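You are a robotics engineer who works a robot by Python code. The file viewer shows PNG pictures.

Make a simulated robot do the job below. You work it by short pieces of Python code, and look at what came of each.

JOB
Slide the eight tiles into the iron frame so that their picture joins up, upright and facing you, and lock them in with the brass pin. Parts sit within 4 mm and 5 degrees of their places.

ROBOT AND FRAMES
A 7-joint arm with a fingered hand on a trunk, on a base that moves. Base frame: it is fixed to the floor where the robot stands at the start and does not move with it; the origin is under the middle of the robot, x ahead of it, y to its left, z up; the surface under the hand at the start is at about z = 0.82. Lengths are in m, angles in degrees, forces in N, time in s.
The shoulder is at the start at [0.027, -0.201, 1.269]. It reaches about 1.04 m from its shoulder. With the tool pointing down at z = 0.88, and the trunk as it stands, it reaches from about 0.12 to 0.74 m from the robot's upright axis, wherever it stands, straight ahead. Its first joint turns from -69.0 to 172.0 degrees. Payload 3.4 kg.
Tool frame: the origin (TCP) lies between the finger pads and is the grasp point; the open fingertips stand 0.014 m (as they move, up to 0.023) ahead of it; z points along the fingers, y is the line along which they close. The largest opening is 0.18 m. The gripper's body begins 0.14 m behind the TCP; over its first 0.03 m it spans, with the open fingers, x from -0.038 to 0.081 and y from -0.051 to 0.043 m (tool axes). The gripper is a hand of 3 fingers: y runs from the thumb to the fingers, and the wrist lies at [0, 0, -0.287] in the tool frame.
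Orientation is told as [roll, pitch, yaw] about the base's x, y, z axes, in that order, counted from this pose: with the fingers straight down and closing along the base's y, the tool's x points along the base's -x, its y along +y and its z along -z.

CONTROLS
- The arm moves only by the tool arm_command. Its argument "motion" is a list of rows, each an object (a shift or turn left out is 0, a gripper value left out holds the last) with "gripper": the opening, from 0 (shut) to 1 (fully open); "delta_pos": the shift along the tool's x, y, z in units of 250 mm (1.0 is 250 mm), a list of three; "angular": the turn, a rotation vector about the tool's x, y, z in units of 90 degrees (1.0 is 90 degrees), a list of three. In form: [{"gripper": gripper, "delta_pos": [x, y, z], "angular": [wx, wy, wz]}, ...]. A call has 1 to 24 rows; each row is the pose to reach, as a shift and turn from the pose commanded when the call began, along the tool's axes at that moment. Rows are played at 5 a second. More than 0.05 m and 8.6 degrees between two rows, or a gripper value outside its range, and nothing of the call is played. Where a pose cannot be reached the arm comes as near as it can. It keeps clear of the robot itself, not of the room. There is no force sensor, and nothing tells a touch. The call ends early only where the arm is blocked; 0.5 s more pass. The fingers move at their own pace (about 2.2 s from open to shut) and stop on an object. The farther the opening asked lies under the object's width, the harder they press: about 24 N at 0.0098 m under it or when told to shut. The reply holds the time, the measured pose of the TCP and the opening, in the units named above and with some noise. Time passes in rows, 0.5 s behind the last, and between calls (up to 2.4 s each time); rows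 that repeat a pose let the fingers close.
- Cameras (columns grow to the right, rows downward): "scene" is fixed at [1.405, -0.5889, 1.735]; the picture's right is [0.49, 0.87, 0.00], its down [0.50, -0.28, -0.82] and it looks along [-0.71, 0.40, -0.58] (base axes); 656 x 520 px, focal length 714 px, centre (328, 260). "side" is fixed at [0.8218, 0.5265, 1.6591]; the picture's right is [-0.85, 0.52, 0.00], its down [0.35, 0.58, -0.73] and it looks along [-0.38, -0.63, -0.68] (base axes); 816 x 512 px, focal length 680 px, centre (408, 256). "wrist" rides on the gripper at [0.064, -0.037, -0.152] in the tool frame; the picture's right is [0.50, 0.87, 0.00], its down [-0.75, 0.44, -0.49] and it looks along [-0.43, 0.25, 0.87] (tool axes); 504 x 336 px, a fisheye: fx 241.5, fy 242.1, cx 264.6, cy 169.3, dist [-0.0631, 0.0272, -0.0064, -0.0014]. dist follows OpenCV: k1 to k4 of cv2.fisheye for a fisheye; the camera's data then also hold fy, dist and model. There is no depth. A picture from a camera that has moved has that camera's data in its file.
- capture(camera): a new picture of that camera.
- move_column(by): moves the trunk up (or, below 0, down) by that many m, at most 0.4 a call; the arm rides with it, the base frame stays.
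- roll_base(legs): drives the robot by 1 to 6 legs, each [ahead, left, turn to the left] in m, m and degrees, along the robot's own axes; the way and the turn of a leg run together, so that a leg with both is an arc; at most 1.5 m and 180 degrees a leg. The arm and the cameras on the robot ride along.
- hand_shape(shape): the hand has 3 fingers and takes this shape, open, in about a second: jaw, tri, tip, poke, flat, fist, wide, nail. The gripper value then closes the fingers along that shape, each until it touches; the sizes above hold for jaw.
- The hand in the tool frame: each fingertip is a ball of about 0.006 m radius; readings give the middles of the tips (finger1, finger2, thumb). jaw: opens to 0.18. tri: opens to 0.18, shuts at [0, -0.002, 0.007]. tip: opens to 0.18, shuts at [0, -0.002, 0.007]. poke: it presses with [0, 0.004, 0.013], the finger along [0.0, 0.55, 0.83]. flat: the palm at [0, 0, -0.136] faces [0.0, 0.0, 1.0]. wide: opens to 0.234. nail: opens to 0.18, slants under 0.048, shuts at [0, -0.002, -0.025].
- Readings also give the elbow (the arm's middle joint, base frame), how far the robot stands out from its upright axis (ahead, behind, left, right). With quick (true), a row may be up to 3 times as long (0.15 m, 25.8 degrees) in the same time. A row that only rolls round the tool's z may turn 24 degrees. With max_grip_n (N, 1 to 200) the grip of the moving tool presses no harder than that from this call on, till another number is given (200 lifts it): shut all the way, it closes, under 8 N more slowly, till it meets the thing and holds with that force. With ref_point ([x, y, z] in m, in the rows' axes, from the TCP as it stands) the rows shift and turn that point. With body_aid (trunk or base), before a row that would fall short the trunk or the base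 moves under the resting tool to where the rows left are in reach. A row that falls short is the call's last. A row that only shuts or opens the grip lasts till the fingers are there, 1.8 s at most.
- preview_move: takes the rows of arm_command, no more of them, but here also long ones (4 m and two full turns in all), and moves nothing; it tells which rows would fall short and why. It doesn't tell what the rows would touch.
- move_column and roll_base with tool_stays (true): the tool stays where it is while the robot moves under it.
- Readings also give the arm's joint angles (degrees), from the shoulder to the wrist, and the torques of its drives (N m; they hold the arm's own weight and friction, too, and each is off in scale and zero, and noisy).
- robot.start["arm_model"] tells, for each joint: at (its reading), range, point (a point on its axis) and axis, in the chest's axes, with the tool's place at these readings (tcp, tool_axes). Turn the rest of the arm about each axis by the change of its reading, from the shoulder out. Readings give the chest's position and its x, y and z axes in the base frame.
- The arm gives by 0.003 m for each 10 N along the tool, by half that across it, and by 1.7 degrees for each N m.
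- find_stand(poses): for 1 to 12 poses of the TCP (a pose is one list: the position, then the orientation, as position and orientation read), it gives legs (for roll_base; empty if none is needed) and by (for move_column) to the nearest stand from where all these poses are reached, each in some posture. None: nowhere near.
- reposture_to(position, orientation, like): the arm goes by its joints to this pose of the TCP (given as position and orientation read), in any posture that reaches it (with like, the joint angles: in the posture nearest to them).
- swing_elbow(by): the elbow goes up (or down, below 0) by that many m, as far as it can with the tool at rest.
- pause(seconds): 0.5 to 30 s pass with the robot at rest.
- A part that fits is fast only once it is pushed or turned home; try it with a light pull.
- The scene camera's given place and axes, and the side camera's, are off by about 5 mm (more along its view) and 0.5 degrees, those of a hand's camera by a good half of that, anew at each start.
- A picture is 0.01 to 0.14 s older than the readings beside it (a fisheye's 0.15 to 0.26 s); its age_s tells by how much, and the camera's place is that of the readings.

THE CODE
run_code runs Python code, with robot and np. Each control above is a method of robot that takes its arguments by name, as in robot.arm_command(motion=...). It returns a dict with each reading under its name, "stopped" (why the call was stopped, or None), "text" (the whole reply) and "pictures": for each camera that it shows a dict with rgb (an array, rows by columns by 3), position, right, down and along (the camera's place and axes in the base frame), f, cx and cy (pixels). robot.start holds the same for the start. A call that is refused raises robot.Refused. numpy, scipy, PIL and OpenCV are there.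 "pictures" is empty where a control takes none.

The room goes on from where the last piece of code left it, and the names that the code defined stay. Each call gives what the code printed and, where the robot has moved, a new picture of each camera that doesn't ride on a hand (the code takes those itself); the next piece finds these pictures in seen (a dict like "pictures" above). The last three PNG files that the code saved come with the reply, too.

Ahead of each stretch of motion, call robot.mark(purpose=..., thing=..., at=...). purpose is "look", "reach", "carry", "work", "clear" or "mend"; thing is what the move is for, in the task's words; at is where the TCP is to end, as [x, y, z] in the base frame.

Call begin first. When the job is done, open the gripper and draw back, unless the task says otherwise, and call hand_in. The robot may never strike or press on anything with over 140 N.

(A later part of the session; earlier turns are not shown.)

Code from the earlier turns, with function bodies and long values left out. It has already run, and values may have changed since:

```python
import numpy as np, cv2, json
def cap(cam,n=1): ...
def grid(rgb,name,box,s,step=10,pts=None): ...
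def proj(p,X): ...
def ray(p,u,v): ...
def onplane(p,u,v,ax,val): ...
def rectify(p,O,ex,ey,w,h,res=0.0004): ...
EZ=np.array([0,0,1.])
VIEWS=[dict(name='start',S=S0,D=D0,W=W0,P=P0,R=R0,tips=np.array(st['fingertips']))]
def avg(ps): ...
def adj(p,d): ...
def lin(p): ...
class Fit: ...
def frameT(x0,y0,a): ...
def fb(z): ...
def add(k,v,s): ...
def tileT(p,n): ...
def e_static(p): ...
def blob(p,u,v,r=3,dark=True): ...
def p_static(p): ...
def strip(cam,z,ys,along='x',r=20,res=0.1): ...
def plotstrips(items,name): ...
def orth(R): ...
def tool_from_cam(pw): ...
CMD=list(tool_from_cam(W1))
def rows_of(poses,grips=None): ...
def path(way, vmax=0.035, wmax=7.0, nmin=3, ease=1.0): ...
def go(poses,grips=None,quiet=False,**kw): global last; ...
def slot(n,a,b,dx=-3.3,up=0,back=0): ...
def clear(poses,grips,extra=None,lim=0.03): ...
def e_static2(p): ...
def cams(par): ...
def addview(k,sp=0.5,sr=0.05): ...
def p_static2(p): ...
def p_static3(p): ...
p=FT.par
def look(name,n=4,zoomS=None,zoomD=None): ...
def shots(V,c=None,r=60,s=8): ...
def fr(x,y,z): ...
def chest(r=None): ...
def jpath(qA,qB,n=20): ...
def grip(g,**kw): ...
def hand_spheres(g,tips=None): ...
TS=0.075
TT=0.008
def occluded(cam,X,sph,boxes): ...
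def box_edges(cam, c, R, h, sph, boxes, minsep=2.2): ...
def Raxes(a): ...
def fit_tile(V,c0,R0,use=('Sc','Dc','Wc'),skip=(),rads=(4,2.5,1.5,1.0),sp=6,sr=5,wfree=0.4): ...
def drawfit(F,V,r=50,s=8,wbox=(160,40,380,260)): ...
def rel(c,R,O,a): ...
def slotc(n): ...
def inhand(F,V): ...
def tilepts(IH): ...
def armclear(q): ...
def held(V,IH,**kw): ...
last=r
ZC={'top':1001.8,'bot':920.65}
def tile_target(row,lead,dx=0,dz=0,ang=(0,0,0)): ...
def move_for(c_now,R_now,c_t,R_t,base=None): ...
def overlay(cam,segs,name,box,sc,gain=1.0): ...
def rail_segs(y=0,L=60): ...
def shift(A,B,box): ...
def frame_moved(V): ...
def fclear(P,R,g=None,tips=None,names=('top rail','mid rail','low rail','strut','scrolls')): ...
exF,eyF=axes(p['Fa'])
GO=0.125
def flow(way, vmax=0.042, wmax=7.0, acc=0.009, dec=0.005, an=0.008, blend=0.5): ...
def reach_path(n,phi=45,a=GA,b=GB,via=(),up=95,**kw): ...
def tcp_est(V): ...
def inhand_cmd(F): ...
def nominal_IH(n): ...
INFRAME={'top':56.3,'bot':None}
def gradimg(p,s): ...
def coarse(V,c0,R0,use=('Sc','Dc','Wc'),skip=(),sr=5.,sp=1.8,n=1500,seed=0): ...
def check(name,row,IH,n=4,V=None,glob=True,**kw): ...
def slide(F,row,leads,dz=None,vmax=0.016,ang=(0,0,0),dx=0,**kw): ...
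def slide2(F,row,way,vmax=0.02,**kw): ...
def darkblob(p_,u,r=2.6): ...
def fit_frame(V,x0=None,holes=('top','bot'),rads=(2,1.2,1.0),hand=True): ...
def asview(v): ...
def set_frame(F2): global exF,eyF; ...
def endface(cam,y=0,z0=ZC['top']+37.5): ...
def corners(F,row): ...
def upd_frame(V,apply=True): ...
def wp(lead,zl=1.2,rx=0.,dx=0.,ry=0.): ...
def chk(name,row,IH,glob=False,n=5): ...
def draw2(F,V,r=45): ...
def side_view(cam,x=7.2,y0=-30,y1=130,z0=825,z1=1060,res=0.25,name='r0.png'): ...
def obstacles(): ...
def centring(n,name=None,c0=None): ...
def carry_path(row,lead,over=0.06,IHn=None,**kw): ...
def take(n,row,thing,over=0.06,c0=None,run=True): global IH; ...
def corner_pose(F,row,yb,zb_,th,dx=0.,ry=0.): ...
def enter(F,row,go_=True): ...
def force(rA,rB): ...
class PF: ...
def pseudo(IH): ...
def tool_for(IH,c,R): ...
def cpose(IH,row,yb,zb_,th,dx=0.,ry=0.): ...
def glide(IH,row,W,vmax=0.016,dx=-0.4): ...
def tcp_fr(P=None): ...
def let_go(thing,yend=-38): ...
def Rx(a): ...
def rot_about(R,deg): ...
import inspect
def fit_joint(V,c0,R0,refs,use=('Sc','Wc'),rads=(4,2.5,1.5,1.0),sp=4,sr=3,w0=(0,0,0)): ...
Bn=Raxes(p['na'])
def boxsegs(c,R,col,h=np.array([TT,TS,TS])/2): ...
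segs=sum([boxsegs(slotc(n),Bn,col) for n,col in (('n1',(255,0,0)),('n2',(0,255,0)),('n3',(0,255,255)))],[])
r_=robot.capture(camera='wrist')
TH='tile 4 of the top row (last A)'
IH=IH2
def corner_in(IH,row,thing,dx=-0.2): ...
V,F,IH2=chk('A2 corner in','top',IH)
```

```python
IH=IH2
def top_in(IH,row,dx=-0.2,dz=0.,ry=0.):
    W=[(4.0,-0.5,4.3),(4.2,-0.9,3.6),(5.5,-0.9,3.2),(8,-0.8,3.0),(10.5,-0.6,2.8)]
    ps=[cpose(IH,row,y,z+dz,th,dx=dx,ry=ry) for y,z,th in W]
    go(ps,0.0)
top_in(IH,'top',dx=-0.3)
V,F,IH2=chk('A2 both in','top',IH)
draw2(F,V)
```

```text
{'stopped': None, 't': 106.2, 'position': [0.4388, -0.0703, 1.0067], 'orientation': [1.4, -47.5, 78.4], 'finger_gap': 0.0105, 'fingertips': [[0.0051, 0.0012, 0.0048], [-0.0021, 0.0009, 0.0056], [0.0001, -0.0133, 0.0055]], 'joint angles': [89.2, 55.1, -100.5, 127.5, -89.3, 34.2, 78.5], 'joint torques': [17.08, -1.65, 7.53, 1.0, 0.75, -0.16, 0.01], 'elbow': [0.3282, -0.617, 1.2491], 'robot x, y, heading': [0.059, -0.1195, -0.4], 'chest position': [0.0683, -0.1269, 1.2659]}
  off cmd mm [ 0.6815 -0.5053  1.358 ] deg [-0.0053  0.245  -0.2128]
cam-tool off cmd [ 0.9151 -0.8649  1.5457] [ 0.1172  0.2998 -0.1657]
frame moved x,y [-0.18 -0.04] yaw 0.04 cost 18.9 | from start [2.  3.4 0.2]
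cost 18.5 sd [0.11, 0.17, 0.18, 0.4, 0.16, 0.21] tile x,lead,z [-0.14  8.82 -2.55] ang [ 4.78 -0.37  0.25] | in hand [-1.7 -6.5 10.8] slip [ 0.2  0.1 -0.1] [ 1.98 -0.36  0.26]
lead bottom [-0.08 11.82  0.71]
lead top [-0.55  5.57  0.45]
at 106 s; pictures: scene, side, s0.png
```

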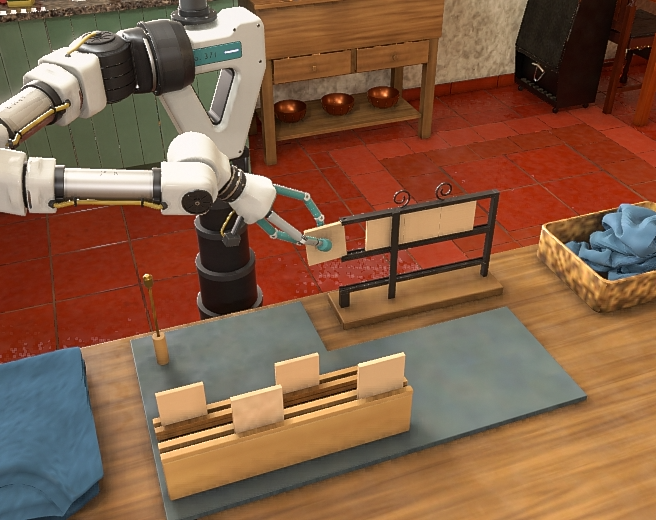

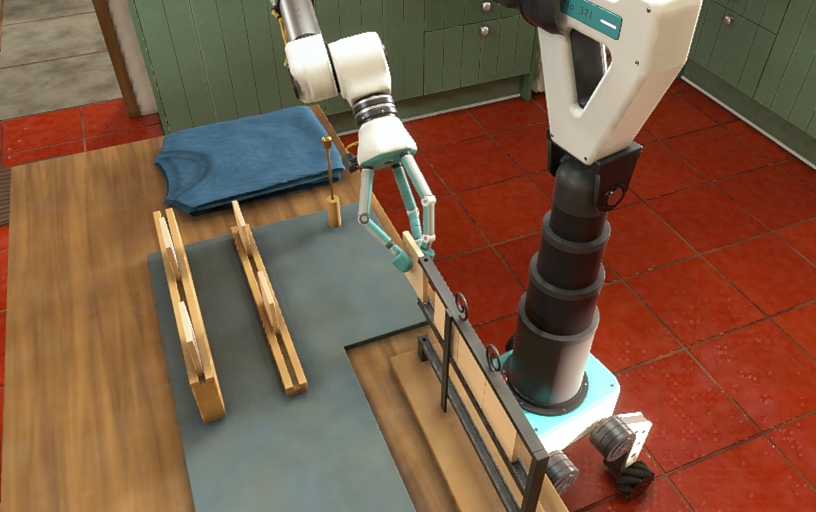

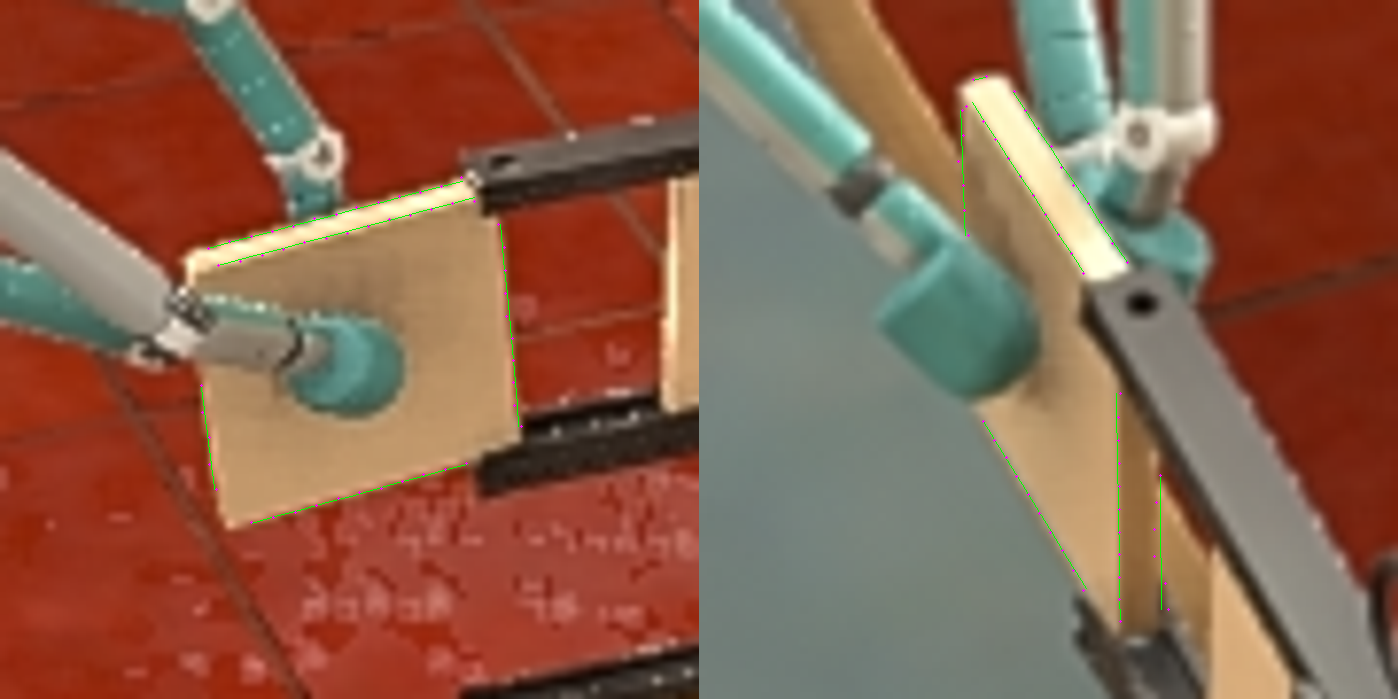

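```python
ps=glide(IH,'top',[(14,-0.1,1.5,0),(22,0.1,0.3,-0.3),(34,0.2,-0.3,-0.7),(48,0.2,-0.3,-0.9),(58,0.3,-0.3,-1.2),(81,0.3,-0.3,-1.2)],dx=-0.8)
go(ps,0.0)
V,F,IH2=chk('A2 lead 81','top',IH)
draw2(F,V);side_view(V['Sc'],x=4,y1=340,z0=940,res=0.3)
```

```text
{'stopped': None, 't': 108.1, 'position': [0.4519, 0.0024, 1.0091], 'orientation': [-0.3, -44.4, 79.7], 'finger_gap': 0.0104, 'fingertips': [[0.0051, 0.0012, 0.0048], [-0.0028, 0.0003, 0.0049], [0.0001, -0.0133, 0.0055]], 'joint angles': [91.5, 39.5, -98.5, 122.3, -98.8, 38.9, 95.7], 'joint torques': [19.44, -1.57, 8.76, 1.32, 0.64, -0.59, 0.0], 'elbow': [0.4005, -0.5462, 1.2698], 'robot x, y, heading': [0.059, -0.1195, -0.4], 'chest position': [0.0674, -0.1256, 1.2713]}
  off cmd mm [0.9269 0.513  0.4457] deg [-0.0031  0.269  -0.1205]
cam-tool off cmd [0.882  1.7224 0.9043] [-0.0306  0.2166 -0.1944]
frame moved x,y [-0.06 -0.17] yaw 0.02 cost 18.1 | from start [2.1 3.3 0.2]
cost 7.2 sd [0.7, 0.43, 5.96, 0.65, 1.29, 0.37] tile x,lead,z [-0.68 81.25  0.48] ang [ 3.64  3.9  -1.78] | in hand [-1.7 -6.5 10.7] slip [ 0.1  0.1 -0. ] [ 3.92  5.11 -1.81]
lead bottom [-1.95 83.57  2.98]
lead top [ 3.08 78.74  2.65]
at 108 s; pictures: scene, side, s0.png, r0.png
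```

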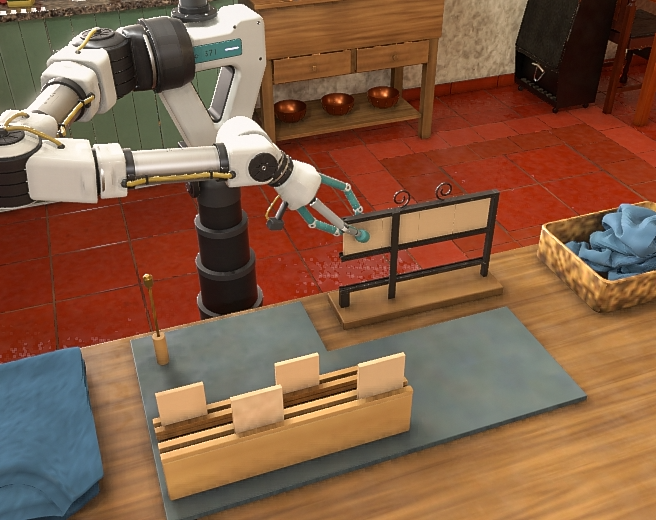

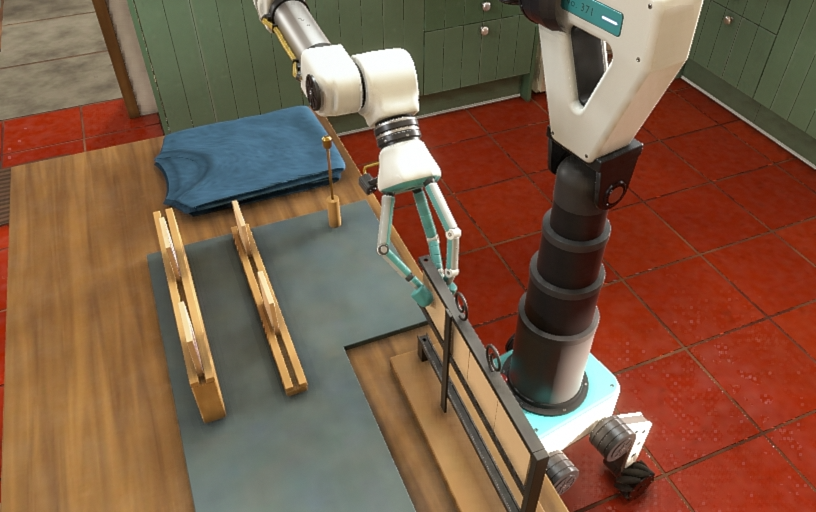

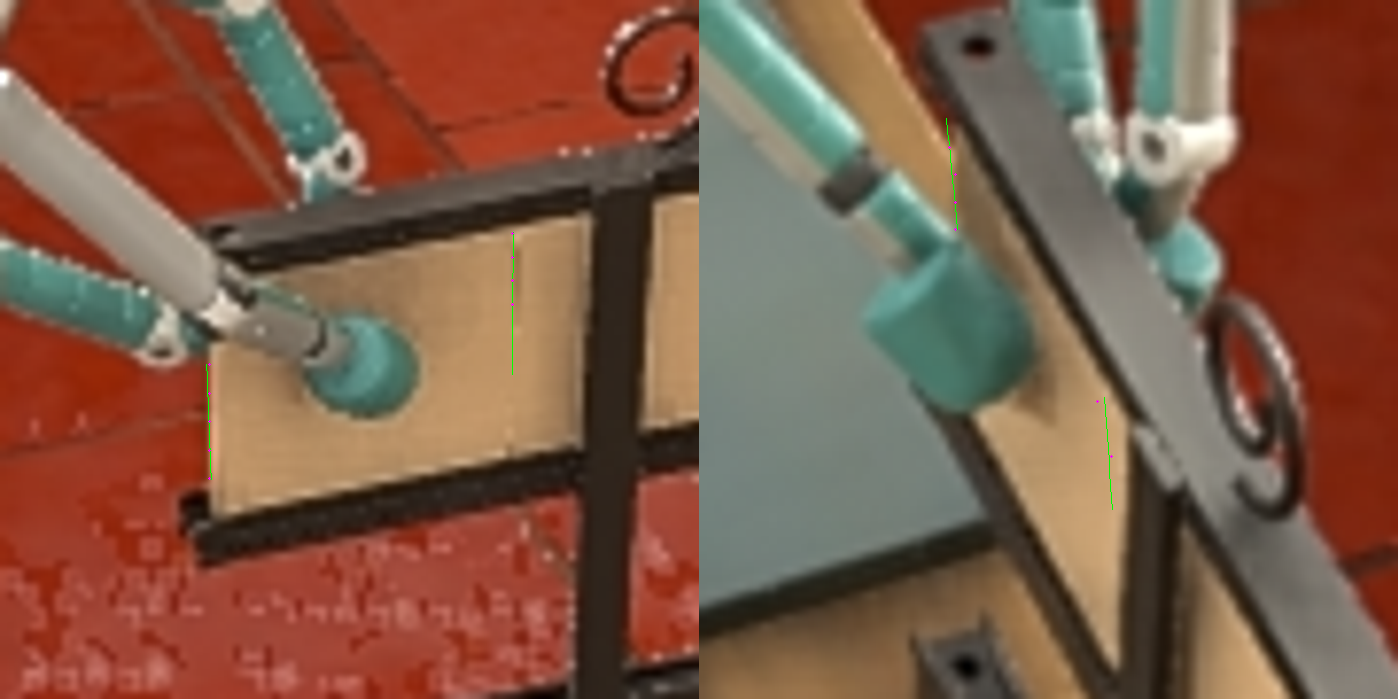

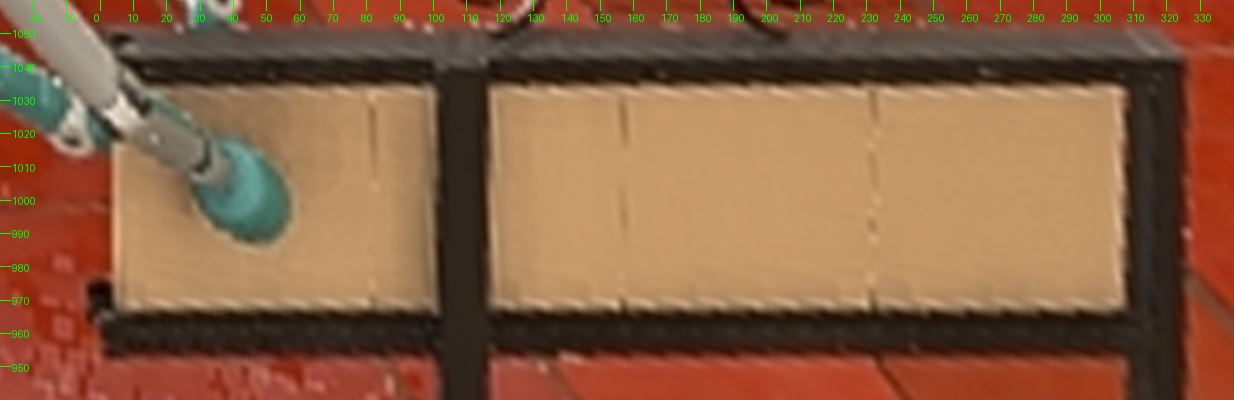

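```python
go(flow([cpose(IH,'top',86.2,0.3,-0.3,dx=-0.8,ry=-1.2)],vmax=0.003,acc=0.003,dec=0.002),0.0)
V=look('A2 home',5);upd_frame(V)
side_view(V['Sc'],x=4,y1=340,z0=940,res=0.3)
def seams(V,row,x=4.,y0=-5,y1=330):
    im=rectify(V['Sc'],fr(x,y0,ZC[row]+28),eyF,-EZ,(y1-y0)*1e-3,0.058,res=0.0002).astype(float)
    return y0+0.2*np.arange(im.shape[1]),im
import matplotlib;matplotlib.use('Agg');import matplotlib.pyplot as plt
fig,ax=plt.subplots(1,5,figsize=(16,4))
for VV,col in ((VIEWS[-2],'b'),(V,'r')):
    ys,im=seams(VV,'top');pr=im[200:].mean(0)[:,1];pr2=im.mean(0)[:,1]
    for a,(lo,hi) in zip(ax,[(-2,20),(75,95),(148,170),(224,244),(298,322)]):
        m=(ys>lo)&(ys<hi);a.plot(ys[m],(pr if lo<0 else pr2)[m],col);a.grid(True)
plt.savefig('p0.png');plt.close()
```

```text
{'stopped': None, 't': 109.0, 'position': [0.4532, 0.0076, 1.0087], 'orientation': [-0.3, -44.3, 79.7], 'finger_gap': 0.0104, 'fingertips': [[0.0051, 0.0012, 0.0048], [-0.0028, 0.0003, 0.0049], [0.0001, -0.0133, 0.0055]], 'joint angles': [91.4, 38.5, -98.2, 121.8, -99.2, 39.0, 96.3], 'joint torques': [19.87, -2.14, 9.05, 1.08, 0.62, -0.66, -0.01], 'elbow': [0.4034, -0.5361, 1.2644], 'robot x, y, heading': [0.059, -0.1195, -0.4], 'chest position': [0.0674, -0.1256, 1.2713]}
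  off cmd mm [1.2643 0.6029 0.0457] deg [-0.1015  0.2868 -0.1207]
cam-tool off cmd [1.008  1.6686 1.3307] [ 0.0185  0.1666 -0.2063]
frame moved x,y [-0.07 -0.19] yaw 0.02 cost 18.7 | from start [2.1 3.2 0.2]
Traceback (most recent call last):
  File "code108", line 7, in <module>
    import matplotlib;matplotlib.use('Agg');import matplotlib.pyplot as plt
    ^^^^^^^^^^^^^^^^^
ModuleNotFoundError: No module named 'matplotlib'
at 109 s; pictures: scene, side, r0.png
```

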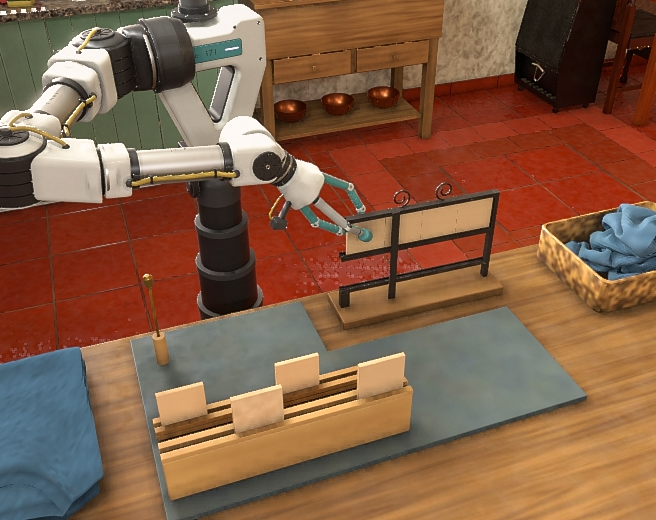

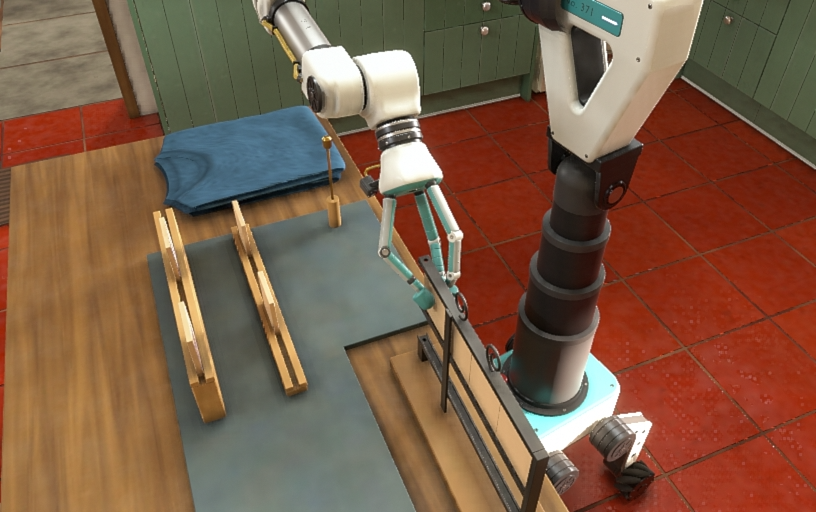

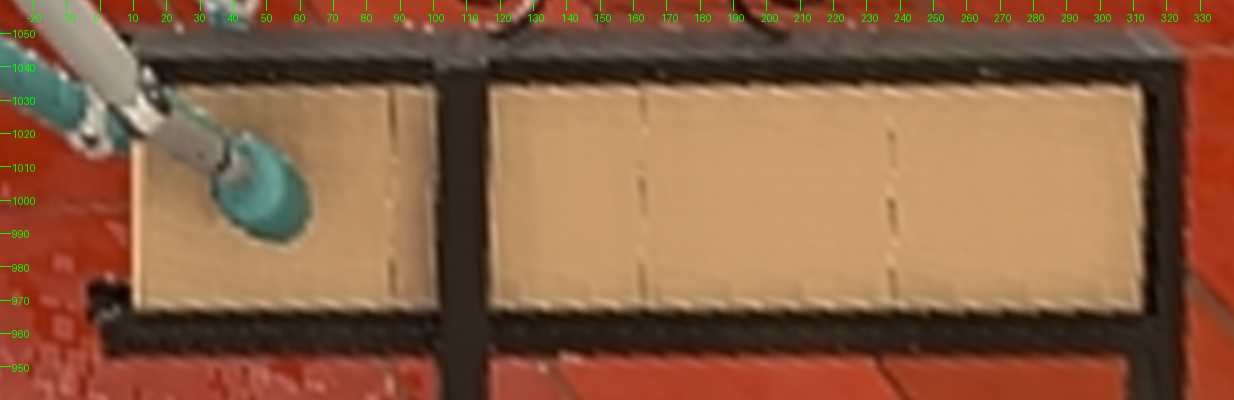

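```python
Sx=adj(cap('scene',12),[p['S%d'%i] for i in range(6)]);Dx=adj(cap('side',12),[p['D%d'%i] for i in range(6)])
def prof(cam,x,z0,z1,y0=295,y1=335):
    im=rectify(cam,fr(x,y0,z1),eyF,-EZ,(y1-y0)*1e-3,(z1-z0)*1e-3,res=0.00025).astype(float);return y0+0.25*np.arange(im.shape[1]),im.mean(0)
np.set_printoptions(linewidth=200)
for nm,z0,z1 in (('bot',895,945),('top',975,1030)):
    ys,pr=prof(Sx,4,z0,z1);print(nm);print(ys[::4].astype(int));print(pr[::4].T.round().astype(int))
u=proj(Sx,fr(0,315,960))[0].astype(int);g=lambda im,k:np.clip(255*(im/255.)**k,0,255).astype(np.uint8)
grid(g(Sx['rgb'],0.6),'s0.png',(u[0]-40,u[1]-55,u[0]+30,u[1]+60),9,10)
u=proj(Dx,fr(0,315,990))[0].astype(int);grid(g(Dx['rgb'],0.6),'d0.png',(u[0]-50,u[1]-60,u[0]+40,u[1]+30),10,10)
print(Raxes(p['Fa']).T@(Sx['position']-fr(0,0,0)),Raxes(p['Fa']).T@(Dx['position']-fr(0,0,0)))
```

```text
bot
[295 296 297 298 299 300 301 302 303 304 305 306 307 308 309 310 311 312 313 314 315 316 317 318 319 320 321 322 323 324 325 326 327 328 329 330 331 332 333 334]
[[158 158 158 158 159 159 159 159 158 157 155 147 128 100  76  62  58  57  58  57  54  50  48  47  48  49  50  51  54  64  88 121 149 163 165 164 164 164 164 165]
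 [ 62  62  62  62  62  62  62  62  63  66  71  72  65  51  39  35  38  43  46  46  44  40  37  36  37  36  35  31  26  27  39  60  76  80  75  70  68  67  67  68]
 [ 34  34  34  34  34  34  34  34  35  39  46  50  46  35  27  25  30  35  38  39  36  31  28  27  27  26  24  19  13  12  22  39  52  54  47  41  38  37  37  38]]
top
[295 296 297 298 299 300 301 302 303 304 305 306 307 308 309 310 311 312 313 314 315 316 317 318 319 320 321 322 323 324 325 326 327 328 329 330 331 332 333 334]
[[200 200 199 199 198 198 198 197 195 194 193 192 192 190 190 193 186 156 104  56  31  29  36  43  46  46  46  48  52  64  88 120 147 161 164 165 167 168 169 169]
 [154 153 153 152 152 152 152 151 150 149 148 148 147 147 149 154 151 125  78  35  14  15  25  34  36  35  33  30  26  27  36  52  64  64  58  53  52  52  52  52]
 [106 106 105 105 105 105 105 104 103 102 101 102 102 102 106 113 115  93  52  15   1   4  15  25  28  27  24  20  15  14  20  33  42  39  31  25  22  22  22  22]]
[ 1.0418 -0.3704  1.7343] [0.2582 0.6176 1.6598]
at 109 s; pictures: s0.png, d0.png
```

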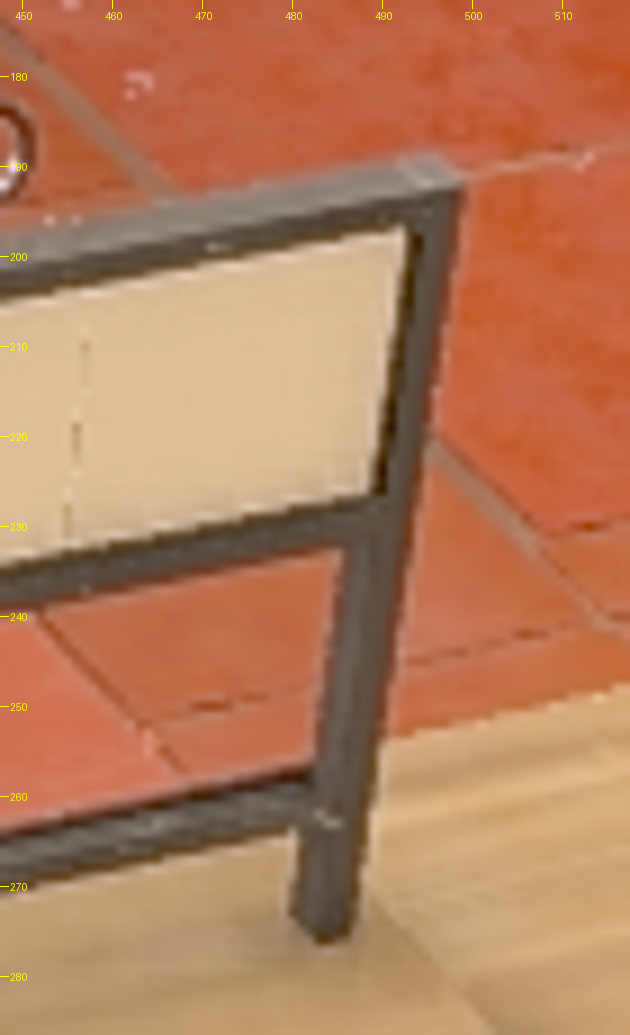

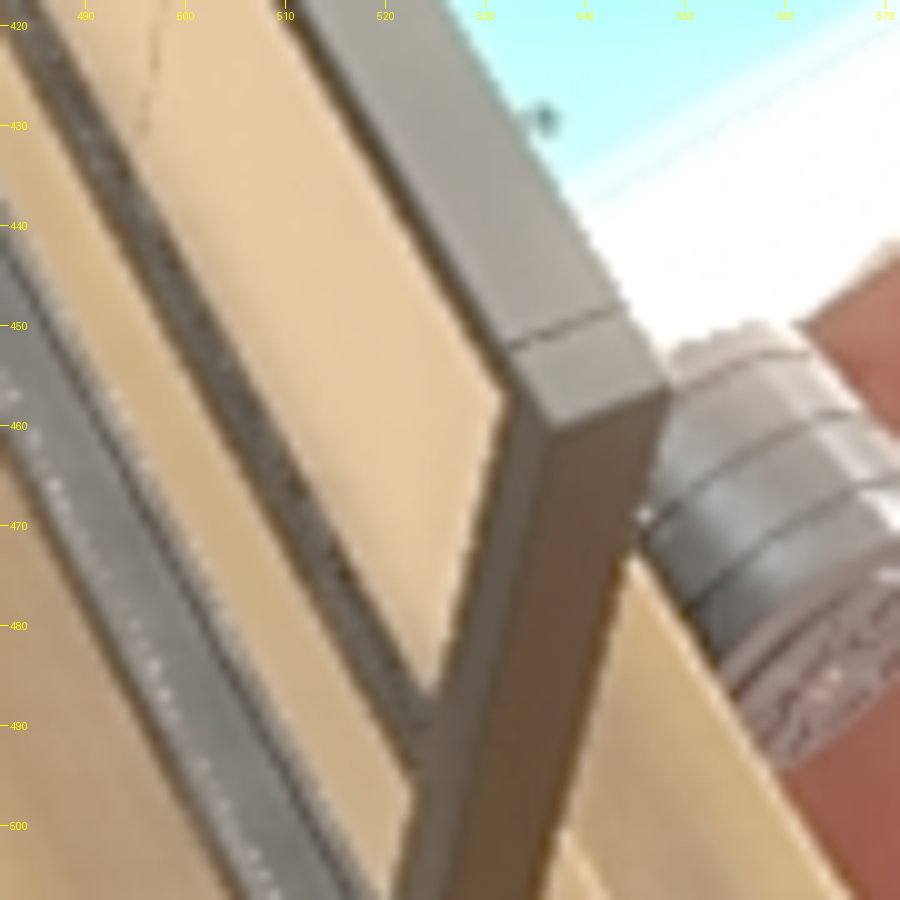

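```python
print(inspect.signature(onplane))
for uv in ((533,452),(543.5,448.5),(537,460),(548,456)):
    o=Dx['position'];d=ray(Dx,np.array(uv,float));d=np.ravel(d if not isinstance(d,tuple) else d[-1]);X=o+d*(1.045-o[2])/d[2];print(uv,(Raxes(p['Fa']).T@(X-fr(0,0,0))*1e3).round(1))
go(flow([cpose(IH,'top',89.1,0.3,-0.3,dx=-0.8,ry=-1.2)],vmax=0.003,acc=0.003,dec=0.002),0.0)
V=look('A2 home 2',6);upd_frame(V)
side_view(V['Sc'],x=4,y1=340,z0=940,res=0.3)
ys,pr=prof(V['Sc'],4,975,1030);print(ys[::4].astype(int));print(pr[::4].T.round().astype(int))
```

```text
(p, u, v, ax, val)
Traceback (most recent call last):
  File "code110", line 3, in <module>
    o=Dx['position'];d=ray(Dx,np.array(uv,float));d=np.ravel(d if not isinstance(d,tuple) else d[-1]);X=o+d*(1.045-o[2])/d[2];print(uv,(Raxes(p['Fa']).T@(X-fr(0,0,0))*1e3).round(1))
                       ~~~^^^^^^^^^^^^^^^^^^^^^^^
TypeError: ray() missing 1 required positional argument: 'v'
at 109 s; pictures: none, as the robot has not moved
```

```python
for uv in ((533,452),(543.5,448.5),(537,460),(548,456)):
    X=np.ravel(onplane(Dx,uv[0],uv[1],2,1.045));print(uv,(Raxes(p['Fa']).T@(X-fr(0,0,0))*1e3).round(1))
go(flow([cpose(IH,'top',89.1,0.3,-0.3,dx=-0.8,ry=-1.2)],vmax=0.003,acc=0.003,dec=0.002),0.0)
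V=look('A2 home 2',6);upd_frame(V)
side_view(V['Sc'],x=4,y1=340,z0=940,res=0.3)
ys,pr=prof(V['Sc'],4,975,1030);print(ys[::4].astype(int));print(pr[::4].T.round().astype(int))
```

```text
(533, 452) [   6.3  314.1 1045. ]
(543.5, 448.5) [  -5.7  314.4 1045. ]
(537, 460) [   6.9  323.6 1045. ]
(548, 456) [  -5.6  323.6 1045. ]
{'stopped': None, 't': 109.7, 'position': [0.4528, 0.0094, 1.0081], 'orientation': [-0.3, -44.4, 79.6], 'finger_gap': 0.0104, 'fingertips': [[0.0051, 0.0012, 0.0048], [-0.0028, 0.0003, 0.0049], [0.0006, -0.0141, 0.0072]], 'joint angles': [91.4, 38.3, -98.2, 121.7, -99.3, 39.1, 96.6], 'joint torques': [20.44, -2.74, 9.13, 1.66, 0.77, -0.78, -0.03], 'elbow': [0.4075, -0.5348, 1.2672], 'robot x, y, heading': [0.059, -0.1195, -0.4], 'chest position': [0.0675, -0.1256, 1.2713]}
  off cmd mm [ 0.3275 -0.447  -0.5543] deg [-0.0029  0.269  -0.2205]
cam-tool off cmd [-1.0479 -1.4271  0.4338] [-0.0219  0.2563 -0.1995]
frame moved x,y [ 0.04 -0.18] yaw 0.0 cost 20.9 | from start [2.2 3.2 0.2]
[295 296 297 298 299 300 301 302 303 304 305 306 307 308 309 310 311 312 313 314 315 316 317 318 319 320 321 322 323 324 325 326 327 328 329 330 331 332 333 334]
[[200 200 199 199 198 198 198 197 196 194 193 192 190 188 184 183 189 184 151  99  54  34  34  40  44  44  45  46  51  63  87 120 147 161 164 165 167 168 169 169]
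 [153 153 153 153 152 152 152 151 150 149 148 147 146 145 142 143 151 149 121  74  34  18  21  29  34  34  32  29  25  25  35  52  64  64  58  53  52  52  52  52]
 [105 105 105 105 105 105 105 104 103 103 102 101 101 100  98 101 111 114  91  49  14   3   9  19  25  26  23  20  15  13  20  33  42  39  31  25  22  22  22  22]]
at 110 s; pictures: scene, side, r0.png
```

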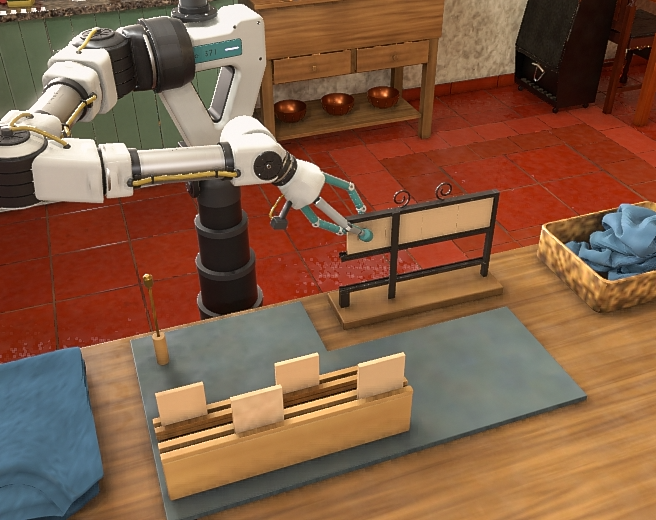

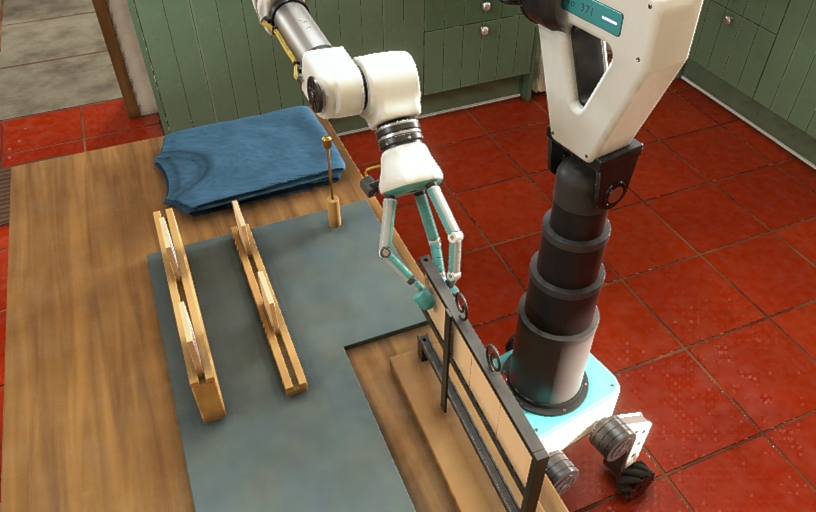

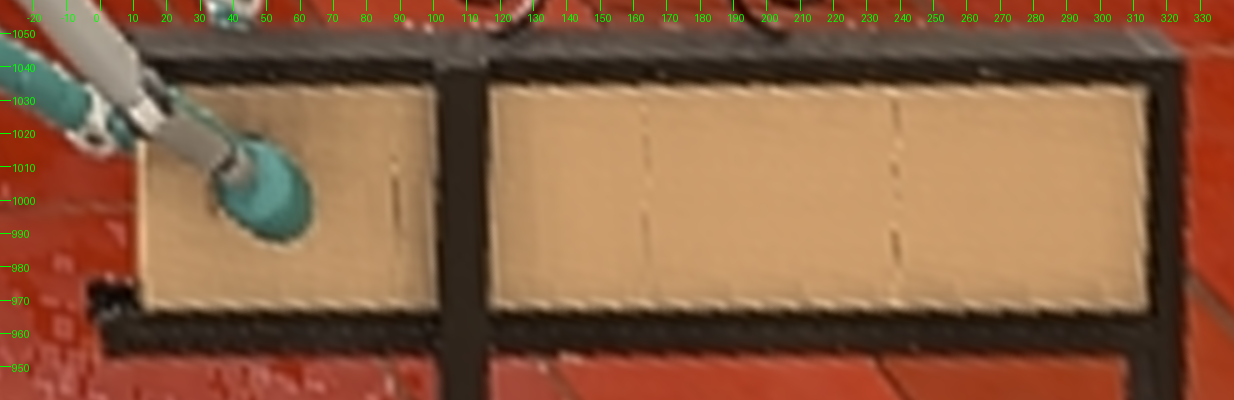

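```python
let_go(TH)
INFRAME['top']=88.8
V=look('top row done',4);upd_frame(V);side_view(V['Sc'],x=4,y1=340,z0=860,res=0.3)
print(last['joint angles'],last['elbow'])
ps=reach_path('f2',via=[(CMD[0]-eyF*0.035+exF*0.02+EZ*0.01,CMD[1],(0.02,0.08))]);clear(ps,GO,lim=0.05)
```

```text
{'stopped': None, 't': 112.8, 'position': [0.4372, -0.0727, 1.0098], 'orientation': [-0.5, -44.5, 79.8], 'finger_gap': 0.0228, 'fingertips': [[0.015, 0.0078, 0.0069], [-0.0156, 0.0078, 0.0064], [-0.0004, -0.0177, 0.007]], 'joint angles': [91.6, 53.4, -100.5, 128.2, -92.0, 37.7, 83.1], 'joint torques': [16.74, -1.68, 7.58, 1.05, 0.85, -0.22, -0.03], 'elbow': [0.3376, -0.6154, 1.2637], 'robot x, y, heading': [0.059, -0.1195, -0.4], 'chest position': [0.0684, -0.1261, 1.2713]}
  off cmd mm [-0.2631 -2.8633  1.1457] deg [ 0.0702  0.1108 -0.1604]
cam-tool off cmd [ 0.1193 -1.2797  1.2533] [ 0.133   0.2343 -0.1379]
frame moved x,y [-0.19 -0.17] yaw 0.05 cost 17.2 | from start [2.  3.3 0.2]
[91.6, 53.4, -100.5, 128.2, -92.0, 37.7, 83.1] [0.3376, -0.6154, 1.2637]
rows 20 clearance: {('top rail', 'finger'): (np.float64(15.1), 0), ('mid rail', 'finger'): (np.float64(44.4), 0), ('tiles top', 'finger'): (np.float64(27.4), 0), ('f2', 'finger'): (np.float64(2.9), 18), ('rack f', 'finger'): (np.float64(5.3), 19)}
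at 113 s; pictures: scene, side, r0.png
```

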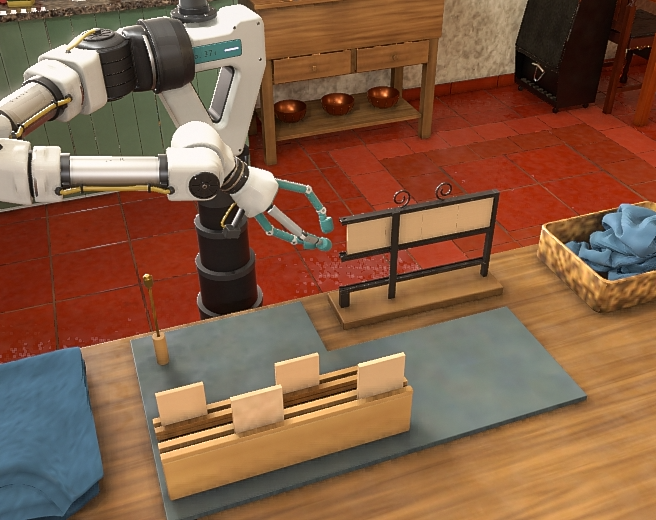

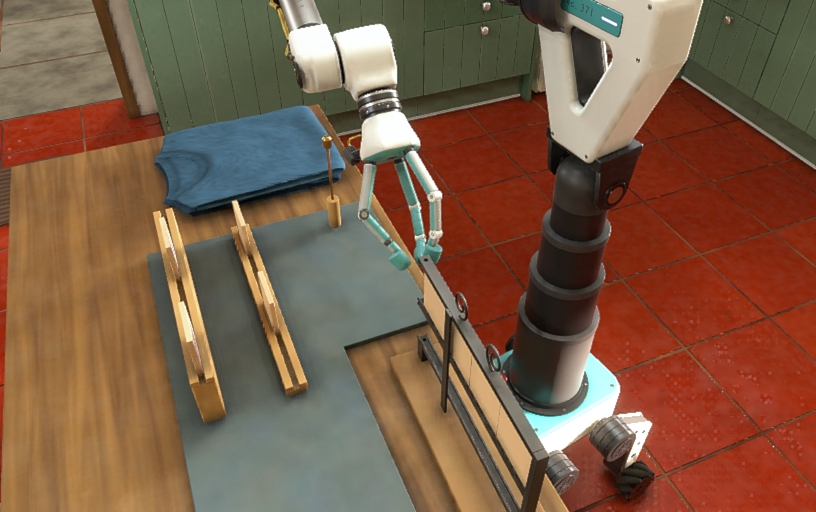

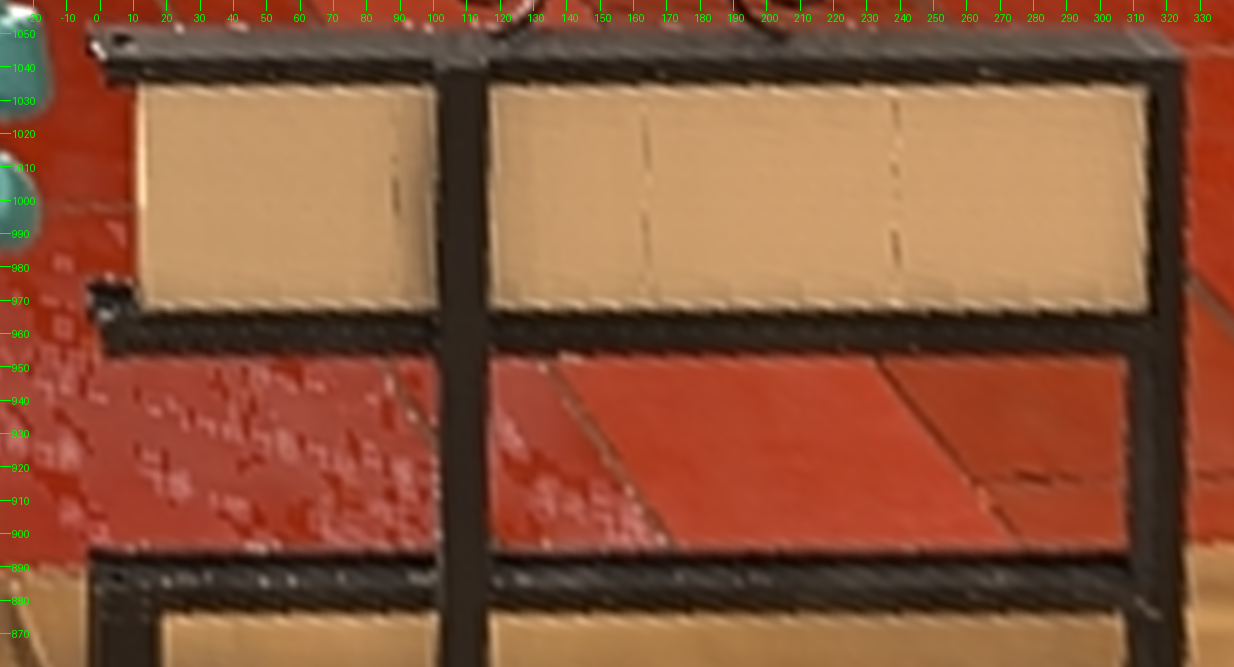

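```python
def taper(n,mx=0.2): return [min(mx,GO+0.03*max(0,i-1),GO+0.03*(n-1-i)) for i in range(n)]
TH='tile 1 of the bottom row (grapes)'
gs=taper(len(ps));clear(ps,gs,lim=0.04)
robot.mark(purpose='reach',thing=TH,at=[float(x) for x in ps[-1][0]])
go(ps,gs)
V,F=centring('f2')
drawfit(F,V)
ps=take('f2','bot',TH,run=False)
```

```text
rows 20 clearance: {('top rail', 'finger'): (np.float64(15.1), 0), ('tiles top', 'finger'): (np.float64(27.4), 0), ('f2', 'finger'): (np.float64(2.9), 19), ('rack f', 'finger'): (np.float64(5.3), 19)}
{'stopped': None, 't': 117.5, 'position': [0.7164, -0.3394, 0.9643], 'orientation': [0.2, -45.2, 80.8], 'finger_gap': 0.0234, 'fingertips': [[0.0157, 0.0091, 0.0076], [-0.0151, 0.0092, 0.0061], [-0.0004, -0.0177, 0.007]], 'joint angles': [79.4, 53.3, -92.8, 63.7, -44.4, 66.1, 3.6], 'joint torques': [22.5, 2.26, 8.11, 0.73, 0.91, 0.11, -0.05], 'elbow': [0.3319, -0.6136, 1.2125], 'robot x, y, heading': [0.059, -0.1195, -0.4], 'chest position': [0.0695, -0.128, 1.2671]}
  off cmd mm [-1.2907  0.2103 -0.9239] deg [0.2201 0.1072 0.2457]
cam-tool off cmd [-1.7789  1.0013  0.3125] [0.1203 0.1531 0.2202]
cost 58 tile vs slot (array([-0.0904, -0.2718, -0.172 ]), array([ 0.1903, -0.1016, -0.874 ]))
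TCP-tile centre: cmd [ -3.8 -10.2   8.7] reading [ -5.1 -10.2   7.7] cam [-5.7 -9.5  9. ] vision [-6.  -6.7  7.2]
rows 20 clearance: {('rack f', 'finger'): (np.float64(11.7), 0), ('rack f', 'held'): (np.float64(-10.7), 0), ('n3', 'held'): (np.float64(26.5), 10), ('mid rail', 'held'): (np.float64(20.1), 19), ('low rail', 'held'): (np.float64(14.2), 19), ('pin', 'body'): (np.float64(44.0), 19), ('tiles top', 'held'): (np.float64(34.1), 19), ('board', 'held'): (np.float64(41.9), 19)}
at 118 s; pictures: scene, side, s0.png, w0.png
```

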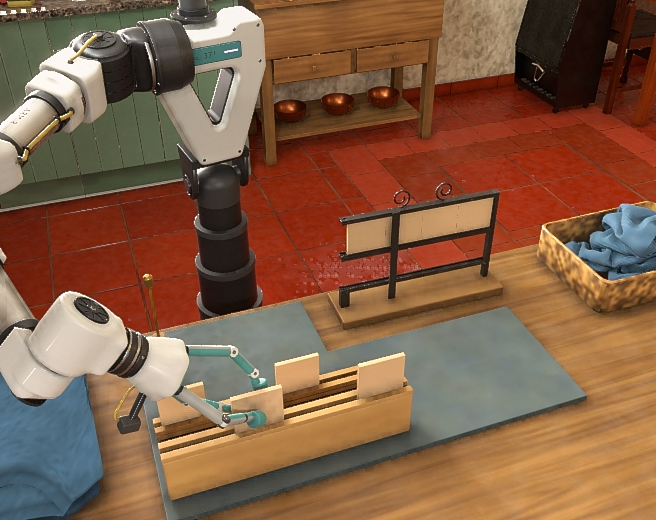

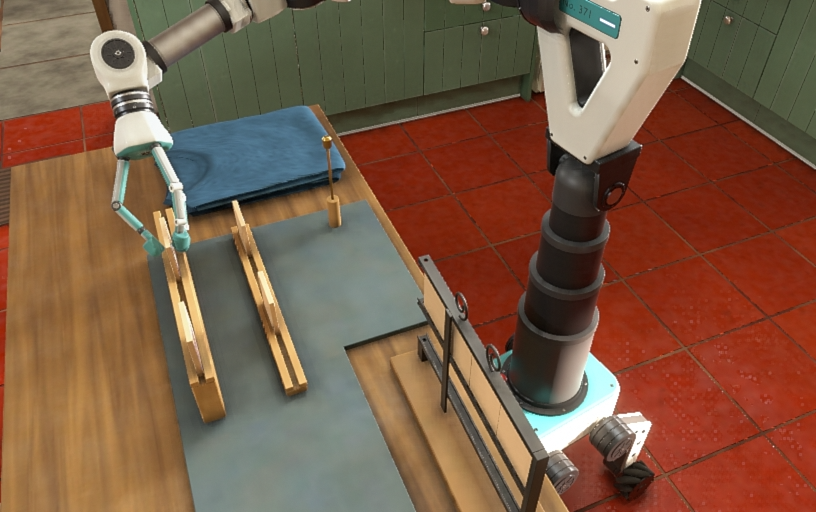

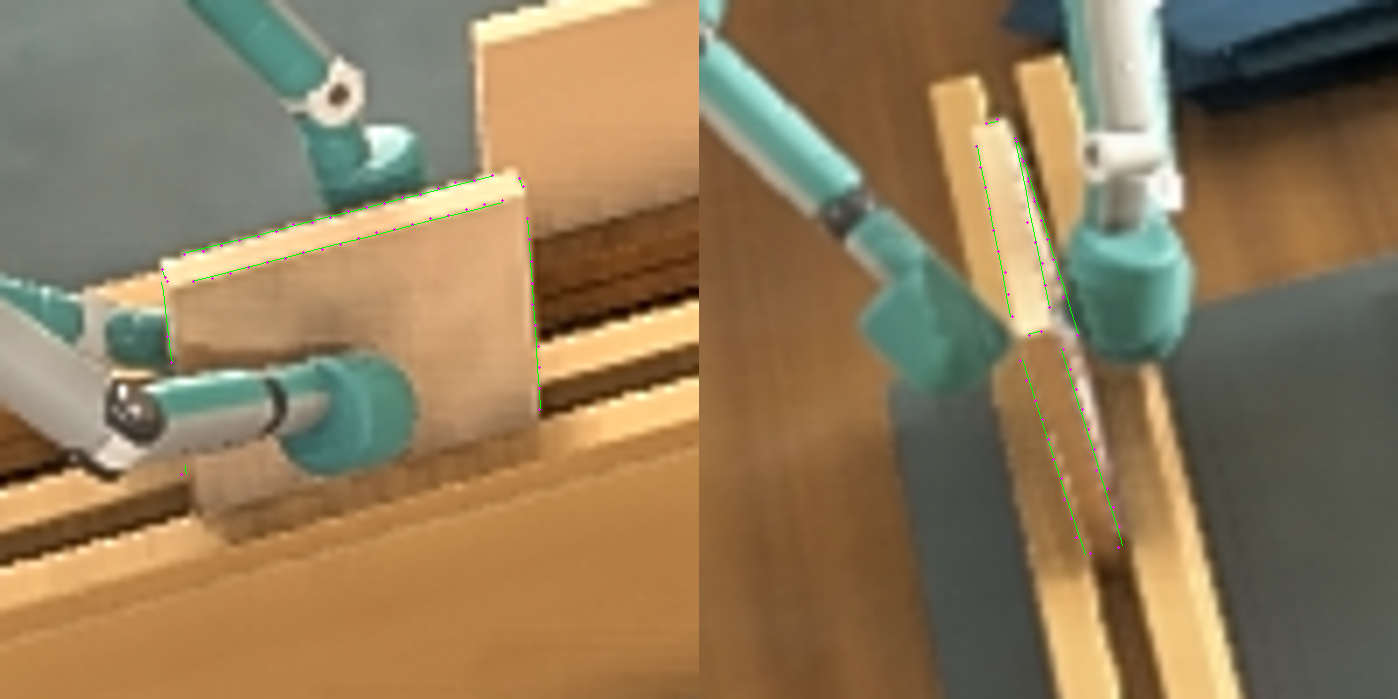

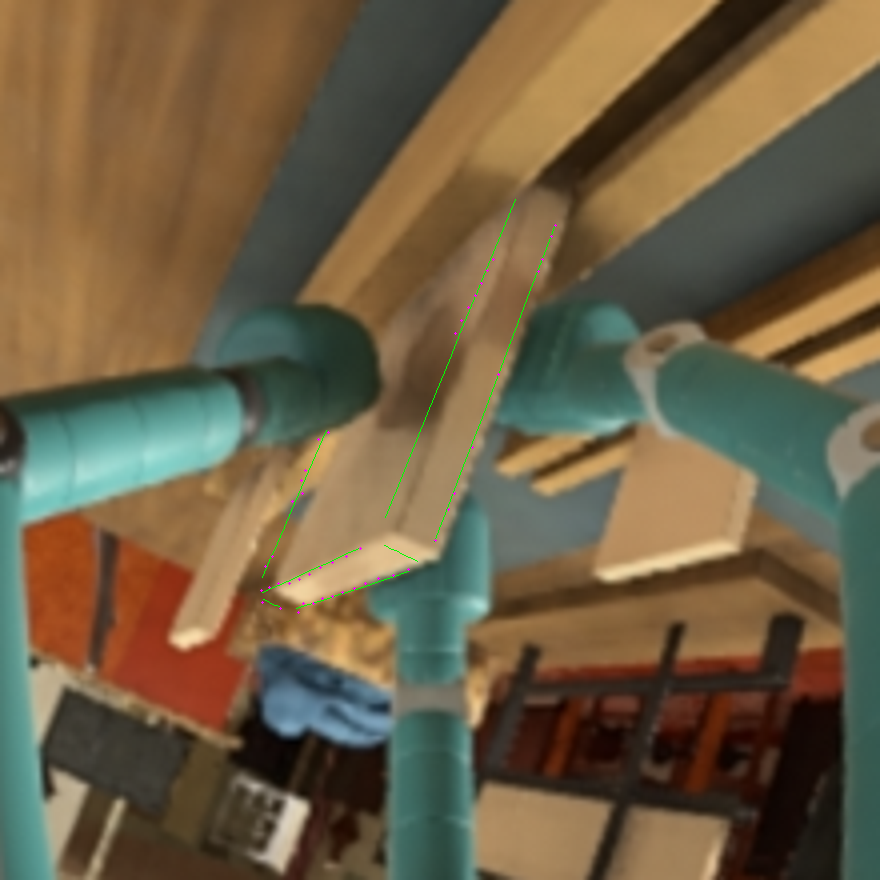

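```python
take('f2','bot',TH)
V,F,IH2=chk('f2 at mouth','bot',IH,glob=True)
draw2(F,V)
```

```text
rows 20 clearance: {('rack f', 'finger'): (np.float64(11.7), 0), ('rack f', 'held'): (np.float64(-10.7), 0), ('n3', 'held'): (np.float64(26.5), 10), ('mid rail', 'held'): (np.float64(20.1), 19), ('low rail', 'held'): (np.float64(14.2), 19), ('pin', 'body'): (np.float64(44.0), 19), ('tiles top', 'held'): (np.float64(34.1), 19), ('board', 'held'): (np.float64(41.9), 19)}
{'stopped': None, 't': 123.2, 'position': [0.4371, -0.0992, 0.9261], 'orientation': [0.5, -49.4, 79.0], 'finger_gap': 0.0081, 'fingertips': [[0.0038, 0.0038, 0.0058], [-0.0015, 0.0048, 0.006], [-0.0004, -0.0094, 0.0057]], 'joint angles': [78.2, 59.5, -104.6, 123.9, -90.9, 25.5, 64.8], 'joint torques': [15.91, 0.61, 7.36, 3.79, 0.77, -0.44, 0.02], 'elbow': [0.2969, -0.6376, 1.2127], 'robot x, y, heading': [0.059, -0.1195, -0.4], 'chest position': [0.0683, -0.1282, 1.2687]}
  off cmd mm [ 1.5077 -1.5951 -0.7   ] deg [-0.0371  0.3381  0.0473]
cam-tool off cmd [ 1.7423 -1.7999 -0.016 ] [-0.0731  0.3003  0.1531]
frame moved x,y [-0.18 -0.13] yaw 0.05 cost 17.4 | from start [2.  3.3 0.2]
coarse [-66.2, -66.2, -66.2, -66.2, -66.2, -66.1, -66.0, -65.9]
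cost 19.9 sd [0.12, 0.15, 0.18, 0.25, 0.16, 0.19] tile x,lead,z [  0.54 -20.13   0.07] ang [ 2.88 -2.87  0.09] | in hand [-0.6 -4.4 10. ] slip [ 0.6 -3.   1.7] [-1.62 -2.86  0.2 ]
lead bottom [  2.31 -18.29   2.05]
lead top [ -1.44 -22.07   1.86]
at 123 s; pictures: scene, side, s0.png
```

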